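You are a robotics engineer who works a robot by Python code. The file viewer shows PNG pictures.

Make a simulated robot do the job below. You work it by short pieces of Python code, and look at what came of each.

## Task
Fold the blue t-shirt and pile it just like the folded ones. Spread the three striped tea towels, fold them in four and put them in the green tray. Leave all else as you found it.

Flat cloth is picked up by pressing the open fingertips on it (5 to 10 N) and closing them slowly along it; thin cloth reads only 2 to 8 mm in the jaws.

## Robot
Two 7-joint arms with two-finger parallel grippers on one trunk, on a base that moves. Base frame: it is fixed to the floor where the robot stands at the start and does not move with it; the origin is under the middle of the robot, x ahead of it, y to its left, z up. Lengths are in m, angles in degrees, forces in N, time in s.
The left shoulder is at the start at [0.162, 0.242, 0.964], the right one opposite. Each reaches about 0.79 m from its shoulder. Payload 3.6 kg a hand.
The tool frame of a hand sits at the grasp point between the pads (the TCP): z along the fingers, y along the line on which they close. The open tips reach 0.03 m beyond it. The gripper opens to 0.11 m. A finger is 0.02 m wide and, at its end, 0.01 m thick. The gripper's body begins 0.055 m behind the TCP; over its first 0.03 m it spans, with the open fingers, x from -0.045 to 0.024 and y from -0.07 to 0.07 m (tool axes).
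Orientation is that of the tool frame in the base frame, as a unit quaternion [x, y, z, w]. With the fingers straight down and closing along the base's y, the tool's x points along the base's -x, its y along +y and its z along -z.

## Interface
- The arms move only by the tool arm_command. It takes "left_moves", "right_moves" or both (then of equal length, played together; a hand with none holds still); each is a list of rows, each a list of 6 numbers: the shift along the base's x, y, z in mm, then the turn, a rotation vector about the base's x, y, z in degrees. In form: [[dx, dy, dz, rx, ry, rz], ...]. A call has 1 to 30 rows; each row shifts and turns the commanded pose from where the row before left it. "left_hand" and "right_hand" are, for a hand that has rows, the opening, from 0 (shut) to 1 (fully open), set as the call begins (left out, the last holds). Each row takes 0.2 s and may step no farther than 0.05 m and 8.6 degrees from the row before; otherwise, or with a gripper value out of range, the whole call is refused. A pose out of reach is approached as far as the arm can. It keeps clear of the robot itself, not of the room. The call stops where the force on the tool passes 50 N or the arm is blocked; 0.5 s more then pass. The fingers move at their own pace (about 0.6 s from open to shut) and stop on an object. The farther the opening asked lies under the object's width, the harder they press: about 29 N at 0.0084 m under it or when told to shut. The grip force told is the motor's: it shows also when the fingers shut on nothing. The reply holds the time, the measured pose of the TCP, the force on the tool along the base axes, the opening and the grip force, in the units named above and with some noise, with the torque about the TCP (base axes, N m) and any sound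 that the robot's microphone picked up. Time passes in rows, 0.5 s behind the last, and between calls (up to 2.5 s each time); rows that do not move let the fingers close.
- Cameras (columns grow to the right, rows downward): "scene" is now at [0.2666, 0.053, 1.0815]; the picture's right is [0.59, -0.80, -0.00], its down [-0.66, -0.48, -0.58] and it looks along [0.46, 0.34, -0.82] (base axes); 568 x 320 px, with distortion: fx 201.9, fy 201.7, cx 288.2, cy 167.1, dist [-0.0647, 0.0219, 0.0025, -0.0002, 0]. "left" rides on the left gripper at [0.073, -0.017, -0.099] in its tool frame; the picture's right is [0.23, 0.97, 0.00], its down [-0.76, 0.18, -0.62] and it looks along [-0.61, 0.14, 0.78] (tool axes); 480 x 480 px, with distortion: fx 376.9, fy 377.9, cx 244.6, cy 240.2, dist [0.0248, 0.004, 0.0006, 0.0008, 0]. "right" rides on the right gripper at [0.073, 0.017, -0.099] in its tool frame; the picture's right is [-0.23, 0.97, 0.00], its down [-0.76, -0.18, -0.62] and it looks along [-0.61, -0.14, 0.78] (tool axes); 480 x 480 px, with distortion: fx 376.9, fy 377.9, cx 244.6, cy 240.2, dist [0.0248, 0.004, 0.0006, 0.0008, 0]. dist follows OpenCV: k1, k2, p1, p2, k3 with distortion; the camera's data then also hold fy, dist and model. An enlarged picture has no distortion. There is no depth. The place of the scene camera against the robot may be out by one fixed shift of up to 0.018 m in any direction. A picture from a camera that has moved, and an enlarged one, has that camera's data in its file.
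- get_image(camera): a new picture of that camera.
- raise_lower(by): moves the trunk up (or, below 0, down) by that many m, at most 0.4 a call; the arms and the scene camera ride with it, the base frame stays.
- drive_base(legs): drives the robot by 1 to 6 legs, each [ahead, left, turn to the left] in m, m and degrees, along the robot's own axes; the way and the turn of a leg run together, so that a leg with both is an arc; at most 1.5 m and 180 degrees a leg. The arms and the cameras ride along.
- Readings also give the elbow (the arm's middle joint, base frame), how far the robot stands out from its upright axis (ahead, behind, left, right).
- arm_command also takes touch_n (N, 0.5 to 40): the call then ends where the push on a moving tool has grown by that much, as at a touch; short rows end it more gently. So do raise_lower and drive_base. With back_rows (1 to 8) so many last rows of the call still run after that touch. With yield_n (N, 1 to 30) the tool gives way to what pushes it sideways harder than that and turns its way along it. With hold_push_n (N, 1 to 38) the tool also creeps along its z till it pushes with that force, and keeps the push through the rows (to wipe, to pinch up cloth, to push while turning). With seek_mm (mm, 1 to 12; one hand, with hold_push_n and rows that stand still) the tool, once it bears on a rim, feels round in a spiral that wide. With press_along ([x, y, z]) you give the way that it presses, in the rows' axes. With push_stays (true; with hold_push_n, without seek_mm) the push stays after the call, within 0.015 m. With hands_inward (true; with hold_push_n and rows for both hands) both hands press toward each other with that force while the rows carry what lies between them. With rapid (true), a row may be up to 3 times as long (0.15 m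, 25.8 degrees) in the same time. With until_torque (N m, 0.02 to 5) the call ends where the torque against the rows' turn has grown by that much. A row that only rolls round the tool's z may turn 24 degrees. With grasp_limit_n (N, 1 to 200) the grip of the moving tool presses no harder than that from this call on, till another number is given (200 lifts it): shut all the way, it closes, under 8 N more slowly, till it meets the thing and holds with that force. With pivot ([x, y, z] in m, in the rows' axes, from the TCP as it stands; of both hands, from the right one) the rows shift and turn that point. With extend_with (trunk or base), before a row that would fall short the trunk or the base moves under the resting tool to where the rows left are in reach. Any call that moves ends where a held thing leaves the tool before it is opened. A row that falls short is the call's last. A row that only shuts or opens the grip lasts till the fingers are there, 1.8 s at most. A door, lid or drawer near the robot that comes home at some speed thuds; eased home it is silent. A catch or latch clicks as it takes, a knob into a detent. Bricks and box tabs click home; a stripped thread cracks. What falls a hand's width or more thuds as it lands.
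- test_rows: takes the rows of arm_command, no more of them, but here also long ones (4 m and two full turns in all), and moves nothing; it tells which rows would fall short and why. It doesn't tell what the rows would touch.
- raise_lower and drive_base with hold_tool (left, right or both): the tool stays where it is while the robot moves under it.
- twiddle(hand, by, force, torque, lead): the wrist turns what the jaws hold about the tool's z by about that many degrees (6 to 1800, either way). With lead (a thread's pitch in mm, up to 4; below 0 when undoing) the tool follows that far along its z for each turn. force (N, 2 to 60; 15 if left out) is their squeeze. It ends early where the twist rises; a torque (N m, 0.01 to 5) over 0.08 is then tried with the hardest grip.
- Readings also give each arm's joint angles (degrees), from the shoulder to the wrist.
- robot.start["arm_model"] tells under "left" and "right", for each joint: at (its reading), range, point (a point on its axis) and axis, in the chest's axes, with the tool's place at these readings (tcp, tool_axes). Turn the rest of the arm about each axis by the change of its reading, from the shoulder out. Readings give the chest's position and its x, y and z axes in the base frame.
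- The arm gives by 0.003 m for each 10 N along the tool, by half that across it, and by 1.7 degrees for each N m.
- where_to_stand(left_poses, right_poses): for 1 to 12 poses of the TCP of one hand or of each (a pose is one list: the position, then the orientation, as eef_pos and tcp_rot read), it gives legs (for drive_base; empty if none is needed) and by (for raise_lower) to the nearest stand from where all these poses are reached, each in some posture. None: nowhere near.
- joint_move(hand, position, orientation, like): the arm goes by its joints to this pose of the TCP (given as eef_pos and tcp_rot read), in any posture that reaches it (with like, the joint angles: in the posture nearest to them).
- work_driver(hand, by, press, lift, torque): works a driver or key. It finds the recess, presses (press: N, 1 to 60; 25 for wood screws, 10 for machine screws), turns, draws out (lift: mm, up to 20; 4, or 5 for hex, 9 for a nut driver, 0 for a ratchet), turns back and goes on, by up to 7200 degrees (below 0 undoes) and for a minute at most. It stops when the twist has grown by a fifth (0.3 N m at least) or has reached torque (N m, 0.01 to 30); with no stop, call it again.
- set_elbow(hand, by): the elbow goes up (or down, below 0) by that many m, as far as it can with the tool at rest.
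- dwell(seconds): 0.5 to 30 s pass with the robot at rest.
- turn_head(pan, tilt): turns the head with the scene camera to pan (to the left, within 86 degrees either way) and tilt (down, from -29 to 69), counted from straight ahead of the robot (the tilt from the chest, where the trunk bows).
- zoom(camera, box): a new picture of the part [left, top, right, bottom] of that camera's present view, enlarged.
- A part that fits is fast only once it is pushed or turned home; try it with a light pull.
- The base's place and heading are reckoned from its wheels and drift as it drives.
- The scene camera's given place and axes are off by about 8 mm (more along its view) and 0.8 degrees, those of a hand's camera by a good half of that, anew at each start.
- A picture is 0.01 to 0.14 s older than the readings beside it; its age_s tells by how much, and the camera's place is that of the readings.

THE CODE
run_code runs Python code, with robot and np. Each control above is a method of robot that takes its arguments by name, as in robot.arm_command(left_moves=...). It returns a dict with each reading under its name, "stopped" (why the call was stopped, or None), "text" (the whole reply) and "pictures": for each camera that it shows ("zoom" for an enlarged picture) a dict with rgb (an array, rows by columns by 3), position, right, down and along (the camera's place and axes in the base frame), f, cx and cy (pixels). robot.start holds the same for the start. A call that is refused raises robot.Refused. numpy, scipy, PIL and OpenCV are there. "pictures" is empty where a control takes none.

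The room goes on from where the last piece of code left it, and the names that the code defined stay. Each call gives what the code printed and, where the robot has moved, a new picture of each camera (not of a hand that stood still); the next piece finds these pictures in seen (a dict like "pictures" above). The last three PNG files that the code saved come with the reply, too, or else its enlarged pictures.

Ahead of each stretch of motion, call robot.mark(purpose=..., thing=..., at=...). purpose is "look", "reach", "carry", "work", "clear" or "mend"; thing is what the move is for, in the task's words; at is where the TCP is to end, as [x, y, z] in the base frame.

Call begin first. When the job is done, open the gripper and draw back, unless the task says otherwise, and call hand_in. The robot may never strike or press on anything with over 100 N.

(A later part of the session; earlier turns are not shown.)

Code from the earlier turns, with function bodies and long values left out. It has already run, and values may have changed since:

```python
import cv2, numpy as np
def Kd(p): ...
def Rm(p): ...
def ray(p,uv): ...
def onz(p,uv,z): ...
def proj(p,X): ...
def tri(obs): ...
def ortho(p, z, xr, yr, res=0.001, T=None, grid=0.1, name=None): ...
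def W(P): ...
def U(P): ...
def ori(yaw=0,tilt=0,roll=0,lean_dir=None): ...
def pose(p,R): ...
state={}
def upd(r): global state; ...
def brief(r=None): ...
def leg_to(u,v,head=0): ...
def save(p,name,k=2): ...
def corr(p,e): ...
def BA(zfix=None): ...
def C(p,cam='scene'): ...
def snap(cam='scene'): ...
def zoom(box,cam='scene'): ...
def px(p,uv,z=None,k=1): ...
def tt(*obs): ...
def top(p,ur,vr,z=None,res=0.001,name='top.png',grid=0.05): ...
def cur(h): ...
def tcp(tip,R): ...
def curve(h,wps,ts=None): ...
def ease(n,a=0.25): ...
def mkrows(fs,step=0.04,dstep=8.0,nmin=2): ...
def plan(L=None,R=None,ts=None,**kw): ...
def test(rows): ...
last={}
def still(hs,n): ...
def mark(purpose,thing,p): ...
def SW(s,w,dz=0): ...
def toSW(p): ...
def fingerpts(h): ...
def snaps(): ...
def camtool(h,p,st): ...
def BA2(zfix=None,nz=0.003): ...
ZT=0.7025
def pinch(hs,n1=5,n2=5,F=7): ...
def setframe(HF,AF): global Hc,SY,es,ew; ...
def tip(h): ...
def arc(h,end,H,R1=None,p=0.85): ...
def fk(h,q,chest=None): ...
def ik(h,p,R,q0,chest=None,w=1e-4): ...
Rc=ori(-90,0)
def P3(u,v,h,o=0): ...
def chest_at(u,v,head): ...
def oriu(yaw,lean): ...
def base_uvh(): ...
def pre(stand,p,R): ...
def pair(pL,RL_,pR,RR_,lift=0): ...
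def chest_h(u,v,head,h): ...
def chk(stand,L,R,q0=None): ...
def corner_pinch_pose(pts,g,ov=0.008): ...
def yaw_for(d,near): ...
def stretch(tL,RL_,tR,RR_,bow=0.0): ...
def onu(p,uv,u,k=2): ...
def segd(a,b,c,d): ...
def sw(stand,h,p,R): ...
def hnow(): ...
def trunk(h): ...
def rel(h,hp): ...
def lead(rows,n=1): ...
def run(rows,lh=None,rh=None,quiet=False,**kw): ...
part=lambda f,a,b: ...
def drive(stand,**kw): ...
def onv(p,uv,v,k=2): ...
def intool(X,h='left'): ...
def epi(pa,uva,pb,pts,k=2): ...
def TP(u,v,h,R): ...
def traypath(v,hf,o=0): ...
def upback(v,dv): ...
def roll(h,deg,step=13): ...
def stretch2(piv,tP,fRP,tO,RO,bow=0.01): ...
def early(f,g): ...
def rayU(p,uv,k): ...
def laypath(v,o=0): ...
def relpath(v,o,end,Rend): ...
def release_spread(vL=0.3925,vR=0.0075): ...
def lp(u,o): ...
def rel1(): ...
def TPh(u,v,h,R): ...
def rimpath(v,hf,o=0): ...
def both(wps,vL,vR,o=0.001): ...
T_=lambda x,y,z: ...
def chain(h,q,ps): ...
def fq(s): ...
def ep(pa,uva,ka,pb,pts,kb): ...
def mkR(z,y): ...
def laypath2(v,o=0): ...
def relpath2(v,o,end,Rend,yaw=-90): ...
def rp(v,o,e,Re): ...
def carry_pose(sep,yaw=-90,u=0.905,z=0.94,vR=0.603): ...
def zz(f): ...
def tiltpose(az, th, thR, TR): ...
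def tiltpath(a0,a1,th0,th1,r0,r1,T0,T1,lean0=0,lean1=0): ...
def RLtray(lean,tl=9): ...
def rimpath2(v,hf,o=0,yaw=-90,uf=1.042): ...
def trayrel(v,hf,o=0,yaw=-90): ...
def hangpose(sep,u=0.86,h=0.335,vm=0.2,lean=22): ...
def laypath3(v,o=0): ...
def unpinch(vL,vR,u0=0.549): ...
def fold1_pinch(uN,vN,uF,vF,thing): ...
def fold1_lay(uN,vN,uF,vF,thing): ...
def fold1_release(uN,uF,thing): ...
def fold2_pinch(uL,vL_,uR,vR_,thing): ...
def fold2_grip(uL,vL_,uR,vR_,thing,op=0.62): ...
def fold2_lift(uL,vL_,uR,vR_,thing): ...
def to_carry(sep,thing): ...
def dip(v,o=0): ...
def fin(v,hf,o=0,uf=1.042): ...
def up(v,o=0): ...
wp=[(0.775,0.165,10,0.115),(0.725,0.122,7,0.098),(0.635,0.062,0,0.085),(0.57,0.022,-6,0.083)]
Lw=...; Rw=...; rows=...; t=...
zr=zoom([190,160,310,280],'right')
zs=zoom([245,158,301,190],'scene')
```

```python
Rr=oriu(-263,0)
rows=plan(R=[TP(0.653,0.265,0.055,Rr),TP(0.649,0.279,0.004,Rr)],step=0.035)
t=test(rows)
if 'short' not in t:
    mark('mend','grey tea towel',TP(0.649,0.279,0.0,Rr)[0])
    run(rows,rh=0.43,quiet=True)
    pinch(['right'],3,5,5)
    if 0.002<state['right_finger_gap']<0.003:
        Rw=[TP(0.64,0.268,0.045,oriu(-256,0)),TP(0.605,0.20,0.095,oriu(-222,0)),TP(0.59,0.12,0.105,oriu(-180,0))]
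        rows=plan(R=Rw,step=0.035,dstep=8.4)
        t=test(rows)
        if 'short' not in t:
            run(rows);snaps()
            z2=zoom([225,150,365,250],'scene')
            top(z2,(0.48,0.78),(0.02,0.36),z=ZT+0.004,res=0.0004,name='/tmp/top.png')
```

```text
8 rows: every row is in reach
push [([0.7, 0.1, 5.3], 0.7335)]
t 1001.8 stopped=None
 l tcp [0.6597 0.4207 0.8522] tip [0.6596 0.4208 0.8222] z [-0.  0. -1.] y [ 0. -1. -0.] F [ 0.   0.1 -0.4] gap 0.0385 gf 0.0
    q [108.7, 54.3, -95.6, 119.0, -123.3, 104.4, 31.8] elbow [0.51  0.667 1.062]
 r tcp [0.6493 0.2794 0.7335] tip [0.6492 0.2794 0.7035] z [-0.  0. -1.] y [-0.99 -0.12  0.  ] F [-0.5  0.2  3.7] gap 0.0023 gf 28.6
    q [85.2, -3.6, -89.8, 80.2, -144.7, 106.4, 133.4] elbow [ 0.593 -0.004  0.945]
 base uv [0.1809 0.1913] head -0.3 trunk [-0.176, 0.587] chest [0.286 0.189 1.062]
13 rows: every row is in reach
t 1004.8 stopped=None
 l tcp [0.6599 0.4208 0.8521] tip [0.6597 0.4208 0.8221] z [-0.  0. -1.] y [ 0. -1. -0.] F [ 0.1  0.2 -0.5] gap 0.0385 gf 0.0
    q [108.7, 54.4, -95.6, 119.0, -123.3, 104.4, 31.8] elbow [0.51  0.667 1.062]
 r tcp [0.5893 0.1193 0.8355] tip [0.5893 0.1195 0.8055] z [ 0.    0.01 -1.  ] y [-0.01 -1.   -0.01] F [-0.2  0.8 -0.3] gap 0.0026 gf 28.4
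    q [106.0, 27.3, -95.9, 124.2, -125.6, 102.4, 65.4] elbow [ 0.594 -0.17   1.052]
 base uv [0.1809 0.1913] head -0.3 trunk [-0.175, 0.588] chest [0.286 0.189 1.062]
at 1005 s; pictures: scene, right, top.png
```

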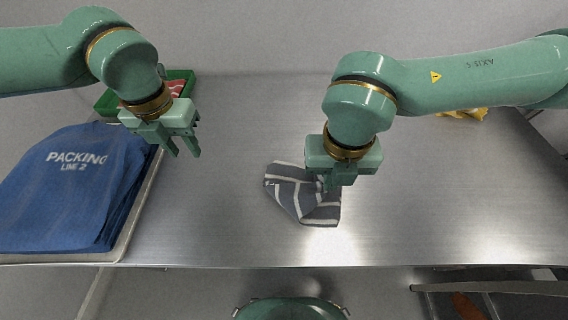

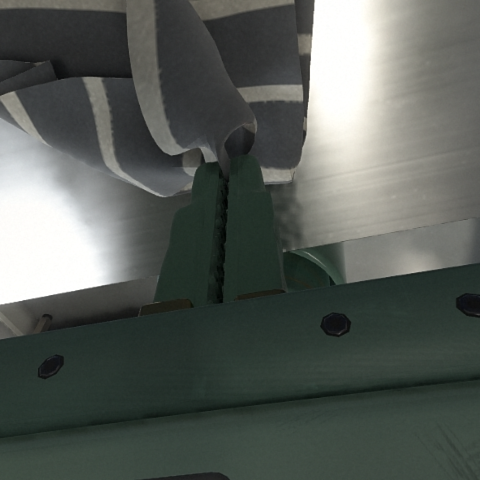

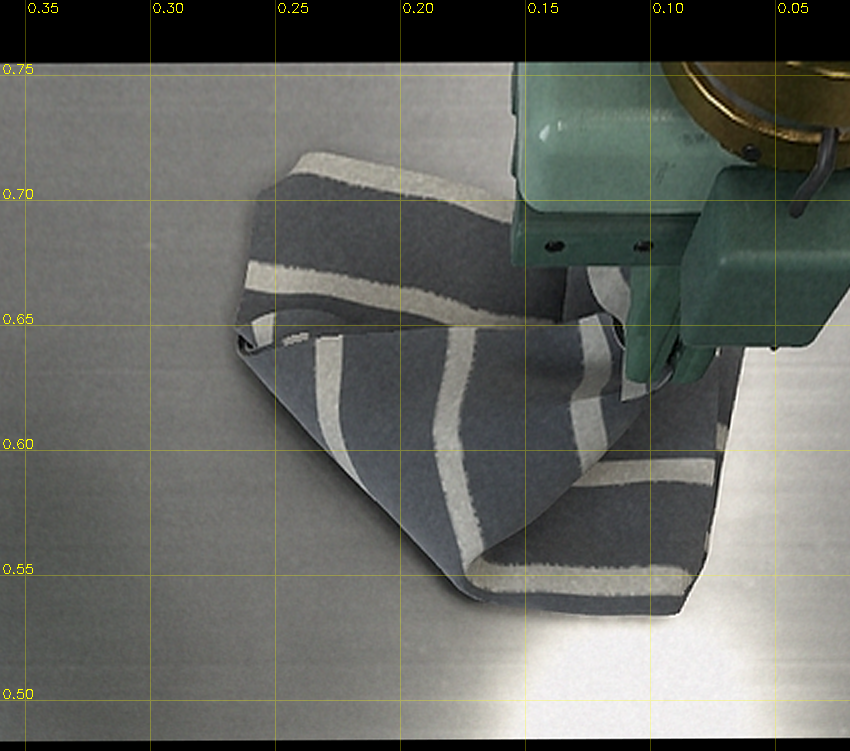

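```python
Rl=oriu(-105,0)
Lw=[TP(0.678,0.29,0.075,oriu(-122,0)),TP(0.686,0.236,0.025,Rl),TP(0.686,0.2325,0.004,Rl)]
rows=plan(L=Lw,ts=[0.55,0.86,1],step=0.04,dstep=8.4)
t=test(rows)
if 'short' not in t:
    mark('mend','grey tea towel',Lw[-1][0])
    run(rows,lh=0.39);snaps()
    top(last['left'],(0.6,0.78),(0.14,0.30),z=ZT+0.003,res=0.00025,name='/tmp/tl.png',grid=0.02)
```

```text
16 rows: every row is in reach
t 1008.6 stopped=None
 l tcp [0.6857 0.2323 0.737 ] tip [0.6858 0.2322 0.707 ] z [ 0. -0. -1.] y [ 0.97 -0.26  0.  ] F [-0.  -0.1 -0.4] gap 0.0426 gf 0.0
    q [85.6, 19.1, -87.5, 95.3, -143.6, 105.9, 117.8] elbow [0.59  0.505 0.95 ]
 r tcp [0.5893 0.1193 0.8354] tip [0.5893 0.1195 0.8054] z [ 0.    0.01 -1.  ] y [-0.01 -1.   -0.01] F [-0.1  0.7 -0.3] gap 0.0026 gf 28.3
    q [106.0, 27.2, -95.9, 124.1, -125.6, 102.5, 65.5] elbow [ 0.595 -0.171  1.052]
 base uv [0.1809 0.1913] head -0.3 trunk [-0.175, 0.588] chest [0.286 0.189 1.062]
at 1009 s; pictures: scene, left, tl.png
```

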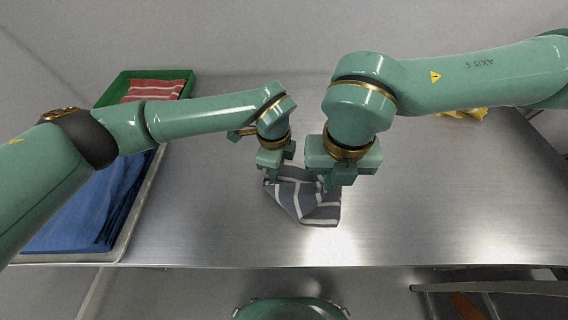

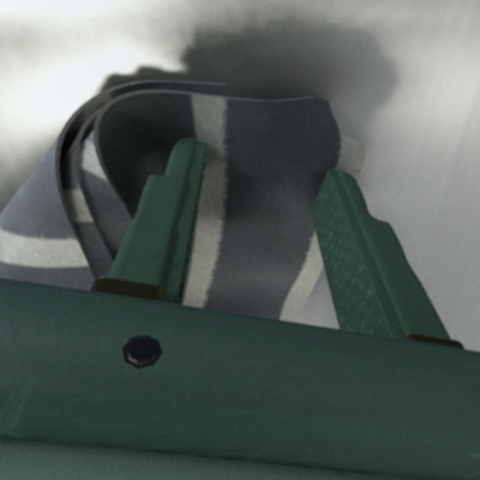

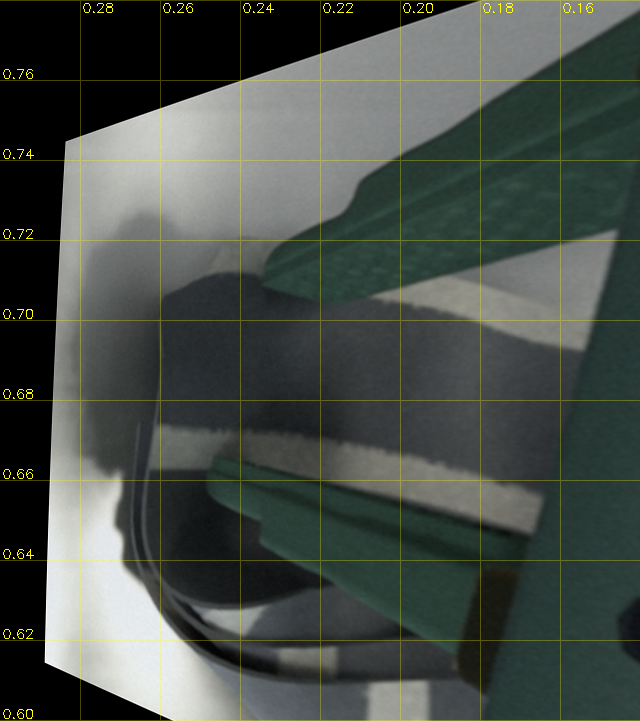

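```python
run(plan(L=[TP(0.690,0.232,0.012,Rl),TP(0.6945,0.231,0.003,Rl)],nmin=3),lh=0.32,quiet=True)
pinch(['left'],3,4,6);snaps()
za=zoom([120,50,380,290],'left');save(za,'/tmp/za.png',1.5)
```

```text
push [([-0.2, 0.6, 5.8], 0.7338)]
t 1012.6 stopped=None
 l tcp [0.6945 0.2304 0.7339] tip [0.6945 0.2306 0.7039] z [ 0.    0.01 -1.  ] y [ 0.97 -0.26  0.  ] F [-0.6  0.9  5.5] gap 0.0000 gf 20.5
    q [85.7, 18.0, -87.6, 92.4, -143.2, 105.4, 116.3] elbow [0.591 0.499 0.95 ]
 r tcp [0.5892 0.1193 0.8353] tip [0.5893 0.1195 0.8053] z [ 0.    0.01 -1.  ] y [-0.01 -1.   -0.01] F [-0.1  0.8 -0.2] gap 0.0026 gf 28.2
    q [106.0, 27.2, -95.9, 124.1, -125.7, 102.4, 65.5] elbow [ 0.595 -0.171  1.052]
 base uv [0.1809 0.1913] head -0.3 trunk [-0.175, 0.588] chest [0.285 0.189 1.062]
at 1013 s; pictures: scene, left, za.png
```

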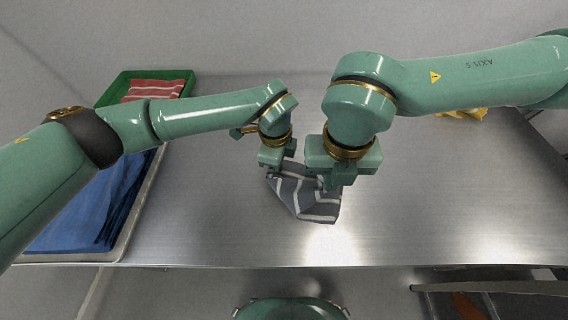

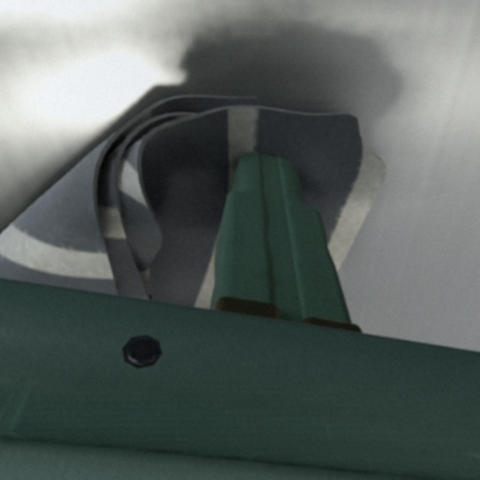

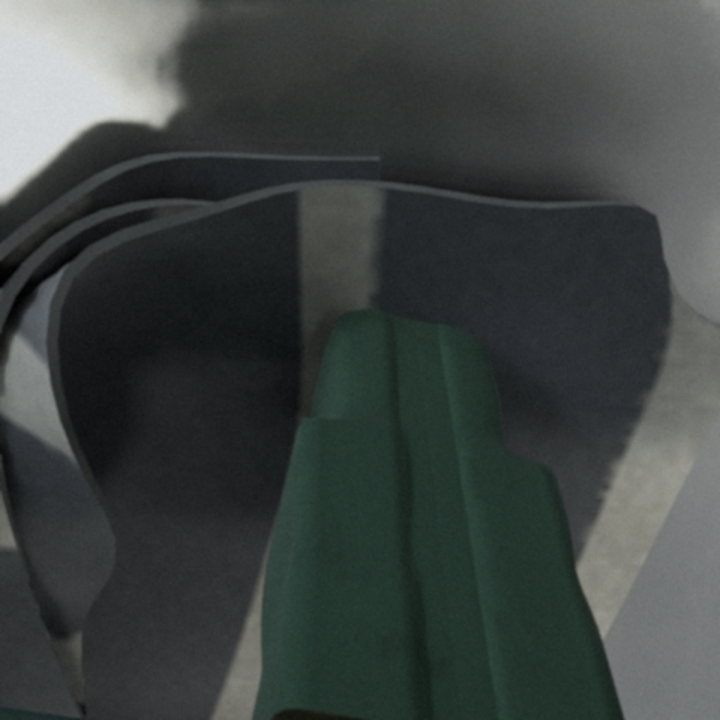

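```python
qR=state['right_joint angles']
for yaw,tl_,tp in [(-90,45,(0.66,0.05,1.22)),(-90,60,(0.66,0.0,1.22)),(-60,55,(0.70,0.0,1.23)),(-45,60,(0.72,0.02,1.23)),(-30,60,(0.74,0.05,1.24))]:
    print('--',yaw,tl_)
    R1_=ori(yaw,tl_)
    chain('right',qR,[(np.array([0.62,0.08,1.0]),ori(-130,10)),(np.array([0.64,0.06,1.15]),ori((yaw-110)/2,tl_/2)),(tcp(np.array(tp),R1_),R1_)])
print('left')
qL=state['left_joint angles']
for yaw,tl_ in [(-90,75),(-65,75)]:
    R1_=ori(yaw,tl_)
    chain('left',qL,[(np.array([0.69,0.28,0.85]),ori(-95,30)),(tcp(np.array([0.68,0.12,0.86]),R1_),R1_)])
```

```text
-- -90 45
[0.62 0.08 1.  ] [ 131.   28.  -94.  109. -104.  122.  -11.] err 0.0000 el [ 0.57 -0.17  1.17]
[0.64 0.06 1.15] [ 162.   15. -115.   86. -103.  144.  -79.] err 0.0000 el [ 0.49 -0.11  1.3 ]
[0.66 0.07 1.24] [ 170.   -9. -137.   62. -123.  164. -134.] err 0.0290 el [0.46 0.02 1.32]
-- -90 60
[0.62 0.08 1.  ] [ 131.   28.  -94.  109. -104.  122.  -11.] err 0.0000 el [ 0.57 -0.17  1.17]
[0.64 0.06 1.15] [ 165.    9. -122.   85. -103.  147.  -86.] err 0.0000 el [ 0.48 -0.08  1.31]
[0.66 0.03 1.23] [ 170.   -9. -142.   70. -134.  164. -136.] err 0.0343 el [0.46 0.01 1.32]
-- -60 55
[0.62 0.08 1.  ] [ 131.   28.  -94.  109. -104.  122.  -11.] err 0.0000 el [ 0.57 -0.17  1.17]
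[0.64 0.06 1.15] [ 164.   13. -116.   90. -104.  140.  -90.] err 0.0000 el [ 0.48 -0.1   1.31]
[0.69 0.02 1.25] [ 170.   11. -117.   87. -142.  152. -135.] err 0.0000 el [ 0.45 -0.09  1.33]
-- -45 60
[0.62 0.08 1.  ] [ 131.   28.  -94.  109. -104.  122.  -11.] err 0.0000 el [ 0.57 -0.17  1.17]
[0.64 0.06 1.15] [ 166.   13. -116.   93. -105.  138.  -94.] err 0.0000 el [ 0.47 -0.1   1.32]
[0.7  0.04 1.24] [ 170.   14. -113.   95. -137.  134. -127.] err 0.0000 el [ 0.45 -0.1   1.33]
-- -30 60
[0.62 0.08 1.  ] [ 131.   28.  -94.  109. -104.  122.  -11.] err 0.0000 el [ 0.57 -0.17  1.17]
[0.64 0.06 1.15] [ 166.   15. -114.   96. -106.  135.  -97.] err 0.0000 el [ 0.47 -0.11  1.32]
[0.72 0.06 1.25] [ 169.   17. -109.   96. -132.  120. -127.] err 0.0000 el [ 0.45 -0.12  1.32]
left
[0.69 0.28 0.85] [  77.   39.  -60.  108. -122.   97.  117.] err 0.0000 el [0.54 0.61 0.94]
[0.68 0.15 0.87] [  49.   21.  -40.  105. -109.   67.  115.] err 0.0000 el [0.49 0.52 0.82]
[0.69 0.28 0.85] [  77.   39.  -60.  108. -122.   97.  117.] err 0.0000 el [0.54 0.61 0.94]
[0.67 0.15 0.87] [  34.   15.  -36.  123. -150.   61.  148.] err 0.0000 el [0.42 0.49 0.77]
at 1013 s; pictures: none, as the robot has not moved
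```

```python
Rl=oriu(-197,0)
Lw=[TP(0.70,0.235,0.03,oriu(-115,0)),TP(0.72,0.225,0.04,oriu(-160,0)),TP(0.722,0.208,0.025,Rl)]
rows=plan(L=Lw,ts=[0.2,0.65,1],step=0.03,dstep=8.4)
t=test(rows)
if 'short' not in t:
    mark('mend','grey tea towel',TP(0.722,0.205,0.0,Rl)[0])
    run(rows,lh=0.44);snaps()
    top(last['left'],(0.62,0.78),(0.12,0.30),z=ZT+0.003,res=0.00025,name='/tmp/tl.png',grid=0.02)
```

```text
16 rows: every row is in reach
t 1016.2 stopped=None
 l tcp [0.7223 0.2083 0.7544] tip [0.7221 0.2084 0.7244] z [-0.01  0.   -1.  ] y [-0.29 -0.96  0.  ] F [ 0.2  0.2 -0.3] gap 0.0486 gf 0.2
    q [98.3, 12.1, -99.6, 83.5, -124.4, 93.5, 27.7] elbow [0.612 0.468 1.008]
 r tcp [0.5895 0.1193 0.8351] tip [0.5895 0.1194 0.8051] z [ 0.    0.01 -1.  ] y [-0.01 -1.   -0.01] F [-0.1  0.7 -0.3] gap 0.0026 gf 28.4
    q [106.0, 27.2, -95.9, 124.1, -125.7, 102.4, 65.5] elbow [ 0.595 -0.171  1.052]
 base uv [0.1809 0.1913] head -0.3 trunk [-0.175, 0.588] chest [0.286 0.189 1.062]
at 1016 s; pictures: scene, left, tl.png
```

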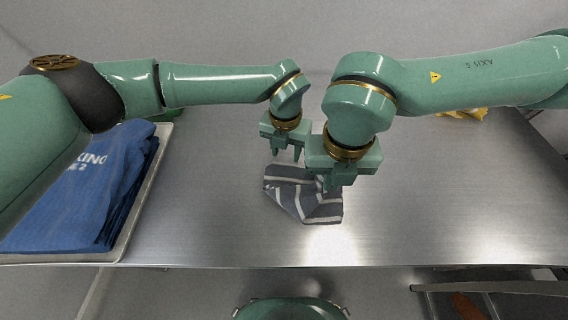

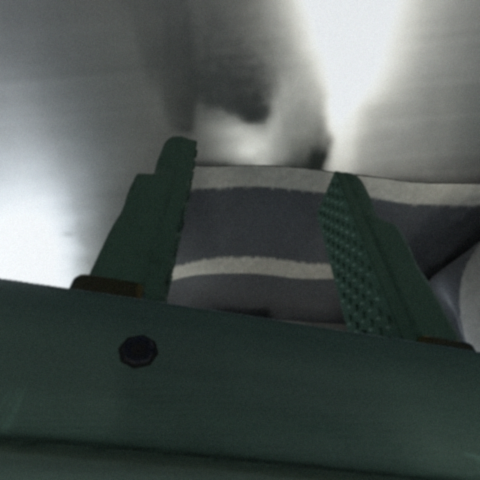

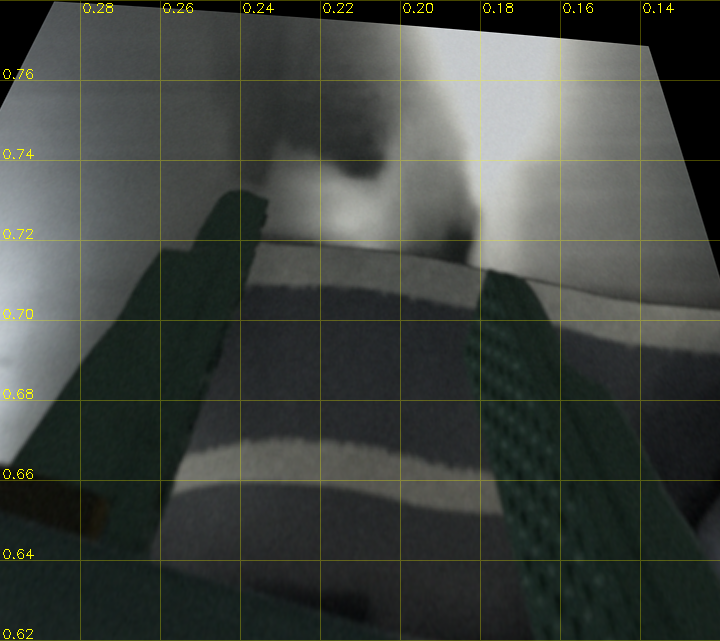

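```python
Rl=oriu(-188,0)
run(plan(L=[TP(0.712,0.205,0.013,oriu(-190,0)),TP(0.7095,0.204,0.002,Rl)],nmin=3),lh=0.42,quiet=True)
pinch(['left'],3,5,6);snaps()
```

```text
push [([0.7, 0.5, 8.4], 0.7333)]
t 1020.6 stopped=None
 l tcp [0.7093 0.204  0.7332] tip [0.7093 0.204  0.7032] z [ 0.  0. -1.] y [-0.14 -0.99 -0.  ] F [-0.8  0.5  5.9] gap 0.0023 gf 29.1
    q [95.0, 11.9, -99.4, 84.9, -127.9, 92.6, 39.3] elbow [0.609 0.466 0.991]
 r tcp [0.5891 0.1193 0.8353] tip [0.5892 0.1194 0.8053] z [ 0.    0.01 -1.  ] y [-0.01 -1.   -0.01] F [-0.1  0.8 -0.2] gap 0.0026 gf 28.2
    q [106.0, 27.2, -95.9, 124.1, -125.7, 102.4, 65.5] elbow [ 0.595 -0.17   1.052]
 base uv [0.1809 0.1913] head -0.3 trunk [-0.175, 0.588] chest [0.285 0.189 1.062]
at 1021 s; pictures: scene, left
```

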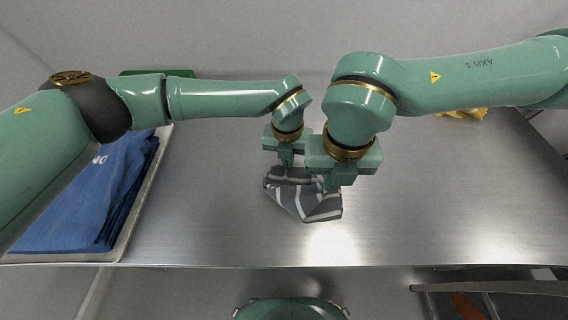

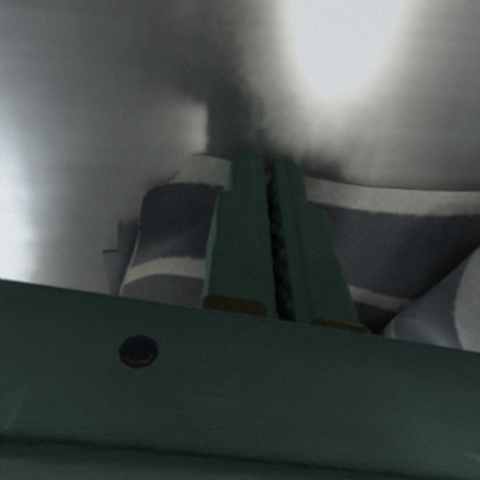

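```python
Lw=[TP(0.725,0.22,0.12,oriu(-187,6)),TP(0.79,0.265,0.27,oriu(-183,20)),TP(0.875,0.329,0.325,oriu(-180,35))]
Rw=[TP(0.63,0.06,0.19,oriu(-160,3)),TP(0.745,0.02,0.30,oriu(-120,14)),TP(0.875,0.009,0.325,oriu(-90,25))]
rows=plan(L=Lw,R=Rw,ts=[0.3,0.65,1.0],step=0.04,dstep=8.4)
t=test(rows)
if 'short' not in t:
    mark('mend','grey tea towel',Lw[-1][0])
    run(rows)
    snaps();save(last['scene'],'/tmp/s.png',2)
```

```text
18 rows: every row is in reach
t 1024.8 stopped=None
 l tcp [0.8579 0.3299 1.0495] tip [0.8751 0.3299 1.0249] z [ 0.57 -0.   -0.82] y [ 0. -1.  0.] F [ 0.6  0.  -0.5] gap 0.0023 gf 28.9
    q [126.1, 29.0, -91.8, 86.2, -131.7, 95.8, 29.6] elbow [0.575 0.557 1.153]
 r tcp [0.8627 0.0098 1.0547] tip [0.8754 0.0097 1.0275] z [ 0.42 -0.   -0.91] y [0.91 0.01 0.42] F [-0.1  0.7 -0.3] gap 0.0026 gf 28.2
    q [133.6, 28.1, -102.9, 75.3, -113.7, 94.8, -72.6] elbow [ 0.564 -0.175  1.183]
 base uv [0.1809 0.1913] head -0.3 trunk [-0.175, 0.588] chest [0.286 0.189 1.062]
at 1025 s; pictures: scene, right, left, s.png
```

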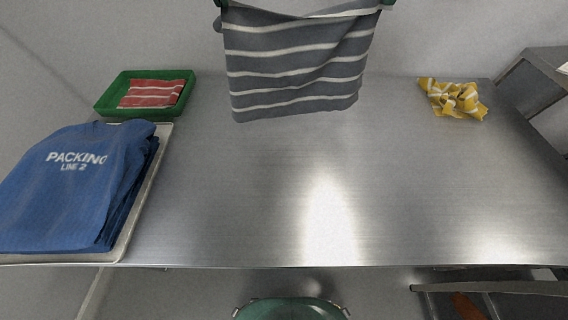

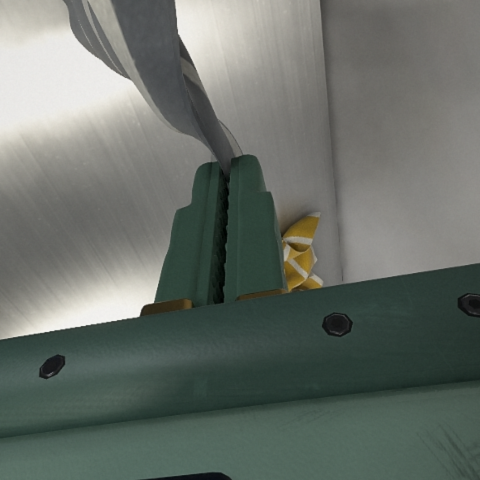

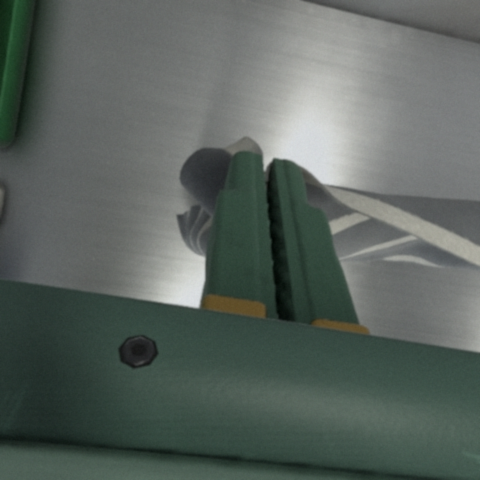

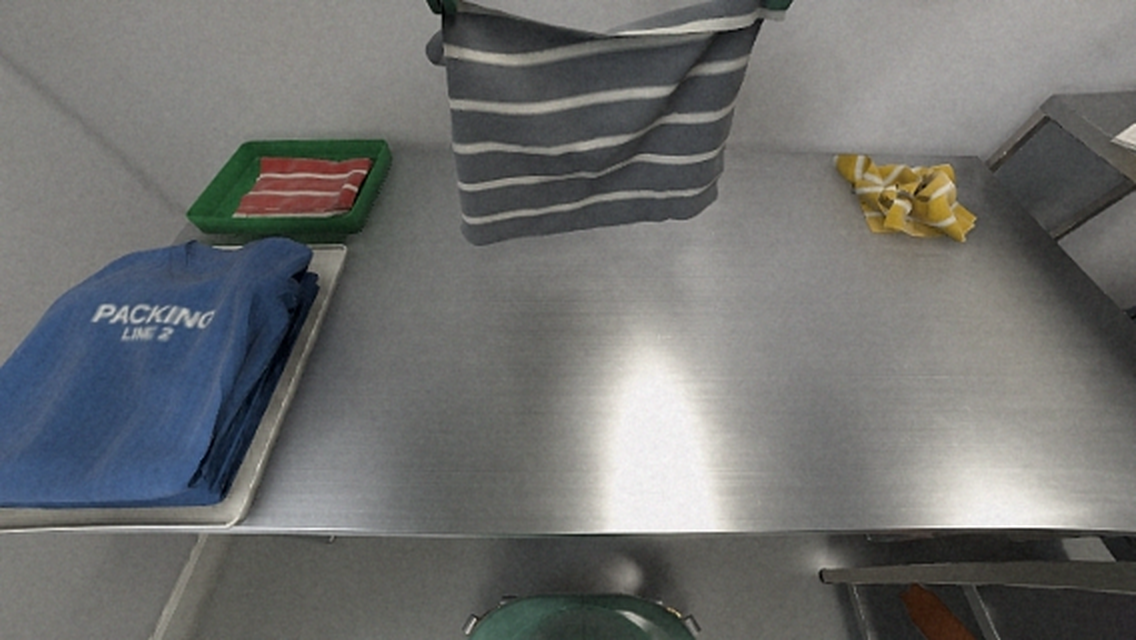

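```python
rows=plan(L=[TP(0.875,0.342,0.33,oriu(-135,30))],step=0.03,dstep=8.4)
t=test(rows)
if 'short' not in t:
    run(rows);snaps();save(last['scene'],'/tmp/s.png',2)
```

```text
7 rows: every row is in reach
t 1029.4 stopped=None
 l tcp [0.8597 0.3418 1.0579] tip [0.8747 0.3419 1.0319] z [ 0.5   0.   -0.87] y [ 0.61 -0.7   0.35] F [ 0.6 -1.2 -0.4] gap 0.0023 gf 28.7
    q [123.5, 28.0, -85.6, 80.3, -133.9, 104.6, 64.5] elbow [0.58  0.551 1.144]
 r tcp [0.8626 0.0099 1.0545] tip [0.8753 0.0098 1.0273] z [ 0.42 -0.   -0.91] y [0.91 0.01 0.42] F [-0.1  1.6 -0.3] gap 0.0026 gf 28.4
    q [133.6, 28.1, -102.9, 75.3, -113.7, 94.9, -72.5] elbow [ 0.564 -0.175  1.183]
 base uv [0.1809 0.1913] head -0.3 trunk [-0.175, 0.588] chest [0.286 0.189 1.062]
at 1029 s; pictures: scene, left, s.png
```

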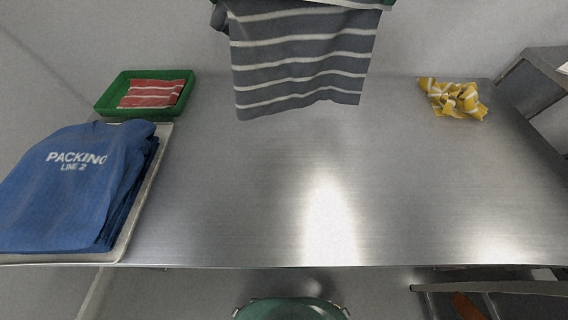

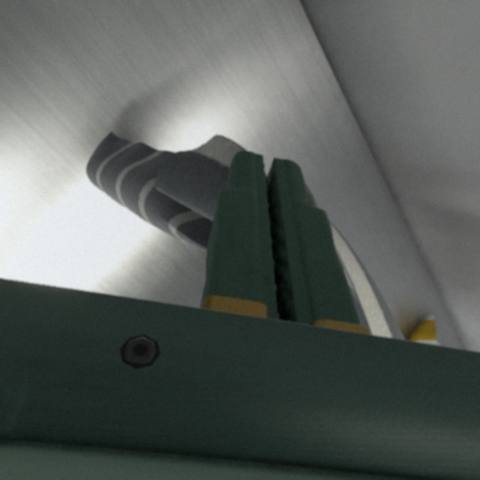

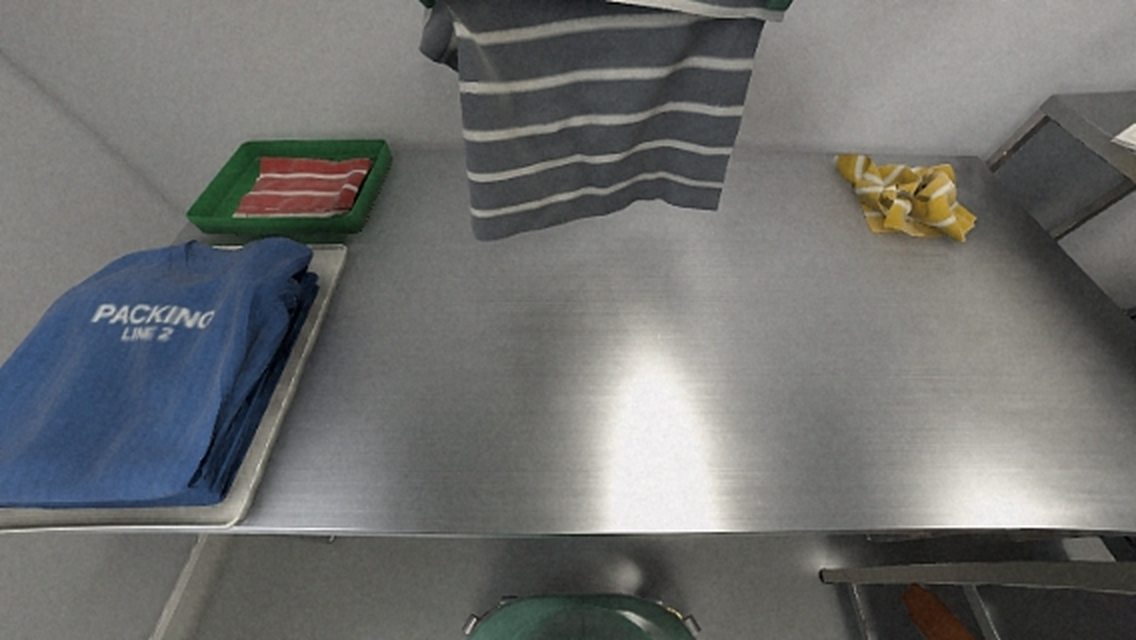

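```python
Rw=[TP(0.86,0.01,0.28,oriu(-90,23)),TP(0.825,0.01,0.248,oriu(-90,23)),TP(0.76,0.01,0.20,oriu(-90,21)),TP(0.60,0.01,0.055,oriu(-90,10)),TP(0.553,0.01,0.028,oriu(-90,2)),TP(0.554,0.01,0.008,oriu(-90,0))]
Lw=[TP(0.86,0.34,0.305,oriu(-140,30)),TP(0.82,0.34,0.275,oriu(-145,29)),TP(0.75,0.339,0.22,oriu(-150,27)),TP(0.585,0.338,0.065,oriu(-165,18)),TP(0.535,0.337,0.035,oriu(-170,10)),TP(0.53,0.337,0.022,oriu(-170,8))]
ts=np.cumsum([0.045,0.048,0.081,0.216,0.054,0.02]);ts=list(ts/ts[-1])
rows=plan(L=Lw,R=Rw,ts=ts,step=0.032)
t=test(rows)
if 'short' not in t:
    mark('work','grey tea towel',Lw[-1][0])
    run(rows)
    snaps();top(last['scene'],(0.46,0.9),(-0.1,0.5),res=0.0006,name='/tmp/top.png')
```

```text
20 rows: left hand would fall short: row 17 (row 17: joint 4 at its end (1 is at the shoulder); short by 0.028 m and 4.0 degrees; another posture of the arm reaches the last pose; with extend_with the robot looks for a place from which the rows are in reach)
at 1031 s; pictures: scene
```

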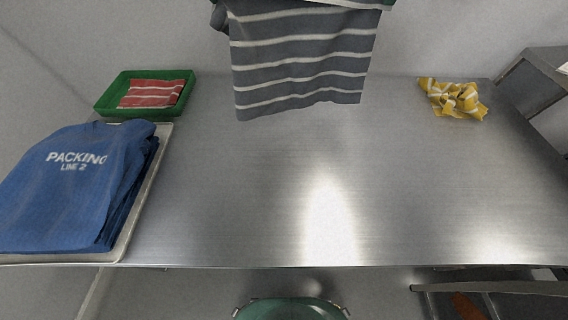

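```python
Lw=[TP(0.86,0.34,0.305,oriu(-140,30)),TP(0.82,0.34,0.275,oriu(-145,28)),TP(0.75,0.339,0.22,oriu(-150,22)),TP(0.59,0.338,0.065,oriu(-165,6)),TP(0.54,0.337,0.035,oriu(-170,0)),TP(0.535,0.337,0.022,oriu(-170,0))]
rows=plan(L=Lw,R=Rw,ts=ts,step=0.032)
t=test(rows)
if 'short' not in t:
    mark('work','grey tea towel',Lw[-1][0])
    run(rows)
    snaps();top(last['scene'],(0.46,0.9),(-0.1,0.5),res=0.0006,name='/tmp/top.png')
```

```text
20 rows: every row is in reach
t 1035.4 stopped=None
 l tcp [0.5352 0.3367 0.7553] tip [0.5352 0.3366 0.7253] z [-0. -0. -1.] y [ 0.17 -0.98  0.  ] F [ 0.3 -0.1 -0.4] gap 0.0023 gf 29.0
    q [93.0, 43.0, -102.9, 137.6, -143.5, 99.3, 76.6] elbow [0.544 0.622 0.993]
 r tcp [0.5544 0.0095 0.7403] tip [0.5545 0.0094 0.7103] z [ 0. -0. -1.] y [ 1. -0.  0.] F [ 0.   0.5 -0.1] gap 0.0026 gf 28.5
    q [104.0, 46.2, -117.0, 134.7, -136.9, 84.7, -21.7] elbow [ 0.538 -0.26   1.034]
 base uv [0.1809 0.1913] head -0.3 trunk [-0.175, 0.588] chest [0.286 0.189 1.062]
at 1035 s; pictures: scene, right, left, top.png
```

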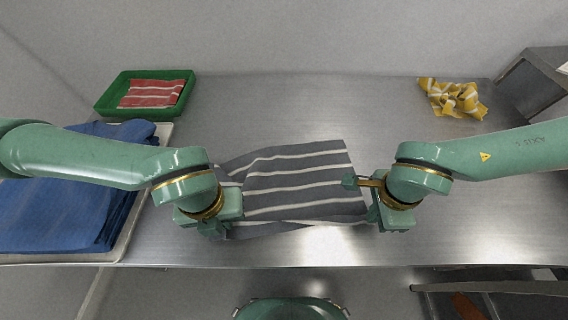

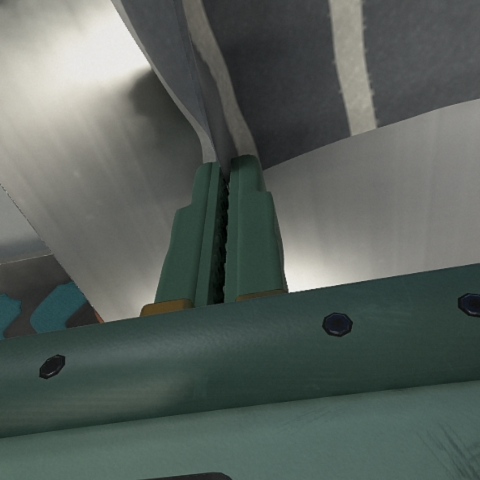

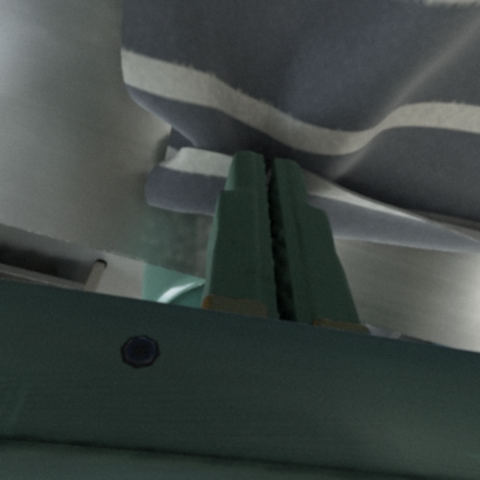

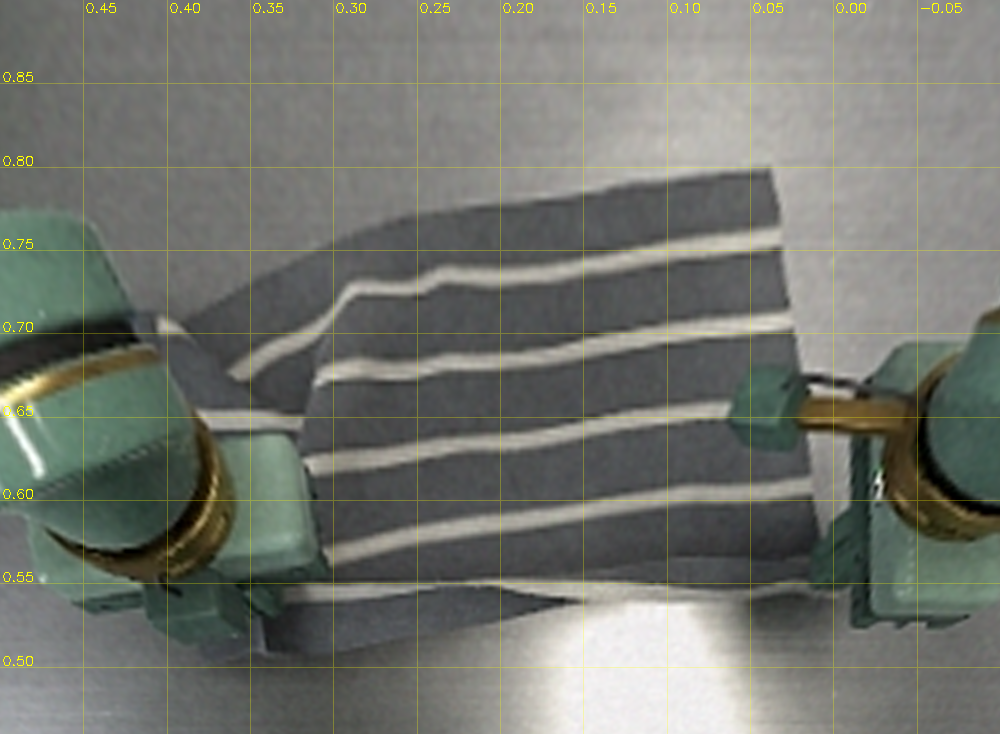

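```python
mark('clear','grey tea towel',P3(0.56,0.45,0.12))
run(plan(R=[(P3(0.554,0.0095,-0.0005),Rc)],L=[(P3(0.525,0.338,0.02),oriu(-170,-2))],nmin=2),quiet=True)
Lw=[(P3(0.505,0.34,0.02),oriu(-170,-6)),(P3(0.51,0.36,0.07),oriu(-170,-8)),(P3(0.58,0.47,0.13),oriu(-170,-3))]
Rw=[(P3(0.532,0.0095,-0.0005),oriu(-90,-1)),(P3(0.535,0.005,0.04),oriu(-92,-5)),(P3(0.66,-0.02,0.12),ori(-125))]
rows=plan(L=Lw,R=Rw,ts=[0.25,0.48,1.0],step=0.04)
t=test(rows)
if 'short' not in t:
    run(rows,lh=0.45,rh=0.45);snaps()
    z2=zoom([185,125,395,260],'scene');save(z2,'/tmp/z2.png',2)
    top(z2,(0.47,0.82),(-0.05,0.45),res=0.0005,name='/tmp/top.png')
```

```text
11 rows: every row is in reach
t 1038.9 stopped=None
 l tcp [0.5795 0.4707 0.8625] tip [0.5781 0.4705 0.8325] z [-0.05 -0.01 -1.  ] y [ 0.17 -0.98 -0.  ] F [ 0.  -0.2 -0.4] gap 0.0497 gf 0.1
    q [109.5, 71.1, -94.5, 134.6, -122.4, 108.1, 38.8] elbow [0.434 0.716 1.062]
 r tcp [ 0.6597 -0.0206  0.8518] tip [ 0.6596 -0.0206  0.8218] z [-0. -0. -1.] y [ 0.82 -0.57 -0.  ] F [-0.   0.6 -0.2] gap 0.0499 gf 0.1
    q [116.3, 49.7, -104.9, 118.5, -117.0, 96.8, -16.6] elbow [ 0.525 -0.272  1.088]
 base uv [0.1809 0.1913] head -0.3 trunk [-0.175, 0.588] chest [0.286 0.189 1.062]
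at 1039 s; pictures: scene, right, left, z2.png, top.png
```

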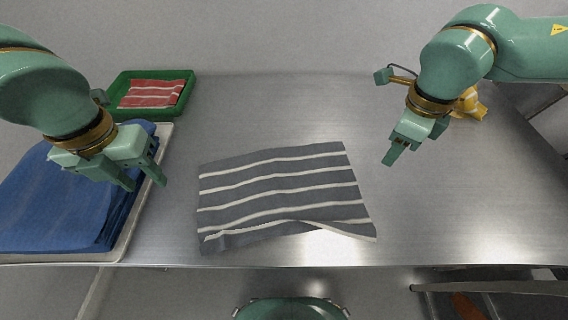

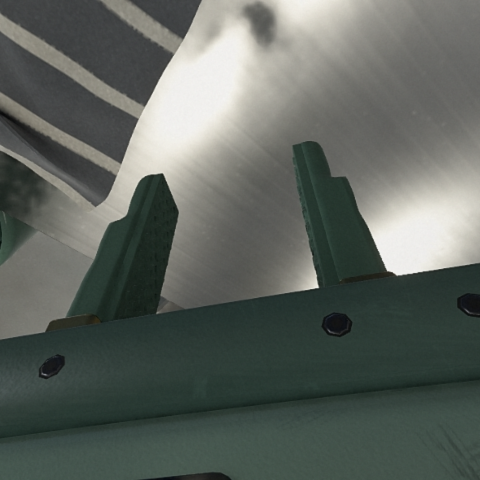

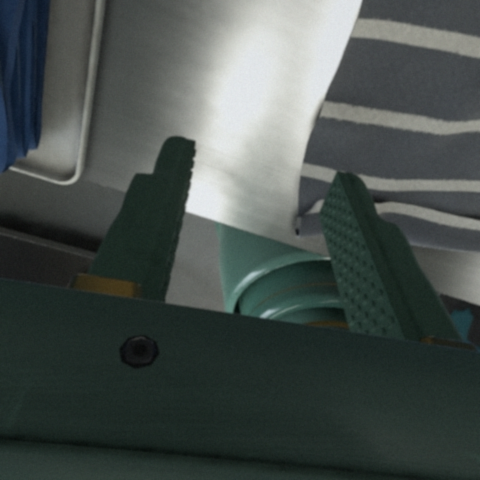

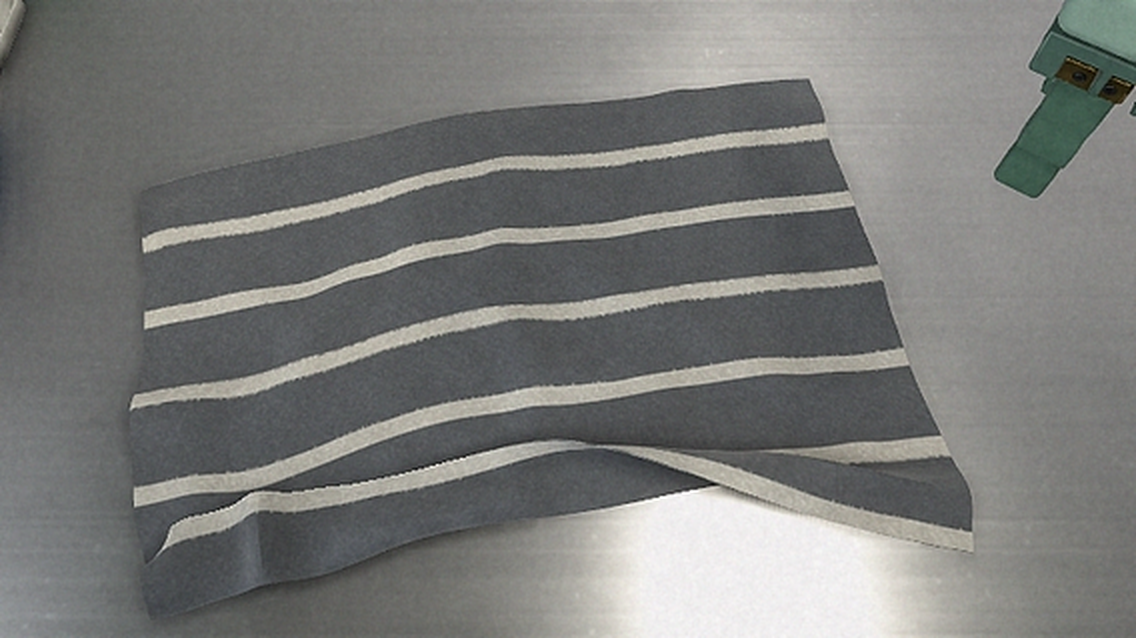

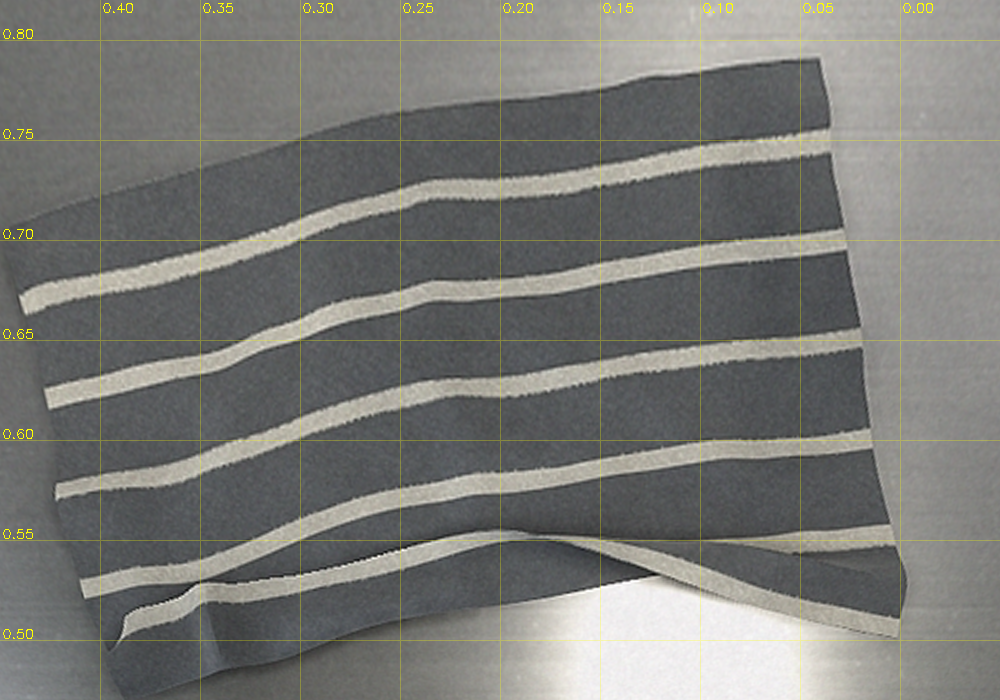

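```python
top(z2,(0.45,0.82),(-0.03,0.49),z=ZT+0.003,res=0.0005,name='/tmp/top.png')
far=[(807,79),(700,89),(640,97),(530,106),(455,116),(410,127),(280,157),(142,189)]
Pf=np.array([px(z2,p,ZT+0.003,2) for p in far]);s=np.r_[0,np.cumsum(np.linalg.norm(np.diff(Pf,axis=0),axis=1))]
print(Pf.round(3),s.round(3))
m=s[-1]/2+0.009;print([np.interp(m,s,Pf[:,i]).round(4) for i in range(2)])
```

```text
[[0.788 0.043 0.706]
 [0.78  0.111 0.706]
 [0.773 0.15  0.706]
 [0.766 0.219 0.706]
 [0.758 0.265 0.706]
 [0.75  0.292 0.706]
 [0.727 0.369 0.706]
 [0.704 0.447 0.706]] [0.    0.069 0.108 0.178 0.225 0.253 0.333 0.415]
[np.float64(0.7597), np.float64(0.2568)]
at 1039 s; pictures: top.png
```

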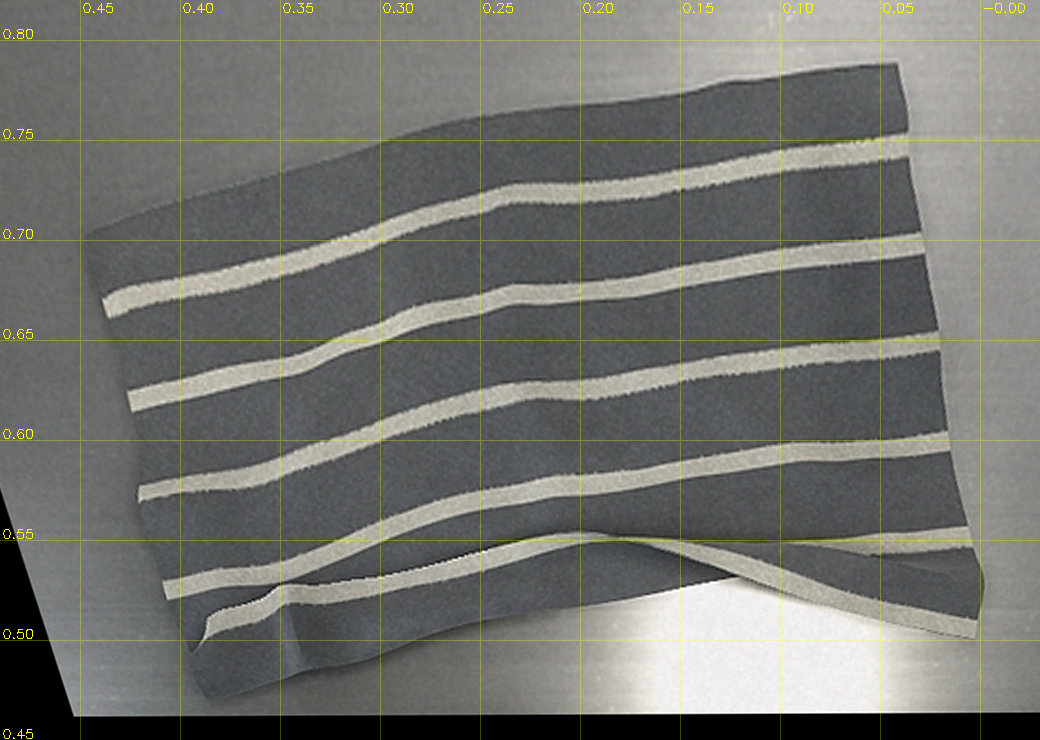

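```python
Lw=[TP(0.572,0.36,0.07,oriu(-169,-5)),TP(0.556,0.312,0.025,oriu(-169,-6)),TP(0.553,0.31,0.007,oriu(-169,-6))]
Rw=[(P3(0.725,0.17,0.08),ori(-155)),(P3(0.747,0.25,0.025),ori(-170)),(P3(0.747,0.2535,0.002),ori(-170))]
rows=plan(L=Lw,R=Rw,ts=[0.55,0.86,1.0],step=0.04,dstep=8.4)
t=test(rows)
if 'short' not in t:
    mark('mend','grey tea towel',Lw[-1][0])
    run(rows,lh=1,rh=0.58,quiet=True)
    run(still(['right'],2),hold_push_n=4,quiet=True);print(state['right_ft_force'],cur('right')[0])
    snaps();save(last['left'],'/tmp/l0.png',1)
    pr=cur('right')[0]
    Lw=[TP(0.525,0.33,0.007,oriu(-174,-7)),TP(0.495,0.348,0.007,oriu(-179,-10))]
    Rw=[(np.array([0.765,0.254,pr[2]-0.0003]),ori(-175)),(np.array([0.78,0.252,pr[2]-0.0006]),ori(-180))]
    rows=plan(L=Lw,R=Rw,ts=[0.5,1],step=0.014)
    t=test(rows)
    if 'short' not in t:
        run(rows);snaps()
        top(last['scene'],(0.45,0.85),(-0.03,0.52),z=ZT+0.003,res=0.0006,name='/tmp/top.png')
```

```text
12 rows: every row is in reach
[0.0, 0.7, 1.1] [0.7463 0.2541 0.7323]
7 rows: every row is in reach
t 1044.1 stopped=None
 l tcp [0.4995 0.3487 0.7391] tip [0.4943 0.3487 0.7096] z [-0.17 -0.   -0.98] y [ 0.02 -1.   -0.  ] F [-0.1 -0.1 -0.5] gap 0.1100 gf 0.1
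    q [90.9, 45.2, -105.1, 137.3, -135.9, 96.0, 66.0] elbow [0.534 0.633 0.985]
 r tcp [0.7802 0.2515 0.7323] tip [0.7802 0.2515 0.7023] z [ 0.  0. -1.] y [ 0. -1. -0.] F [-0.5  0.9  1.2] gap 0.0640 gf 0.1
    q [94.1, -11.3, -98.3, 43.0, -121.4, 92.2, 28.1] elbow [0.597 0.037 0.988]
 base uv [0.1809 0.1913] head -0.3 trunk [-0.175, 0.588] chest [0.286 0.189 1.061]
at 1044 s; pictures: scene, right, left, l0.png, top.png
```

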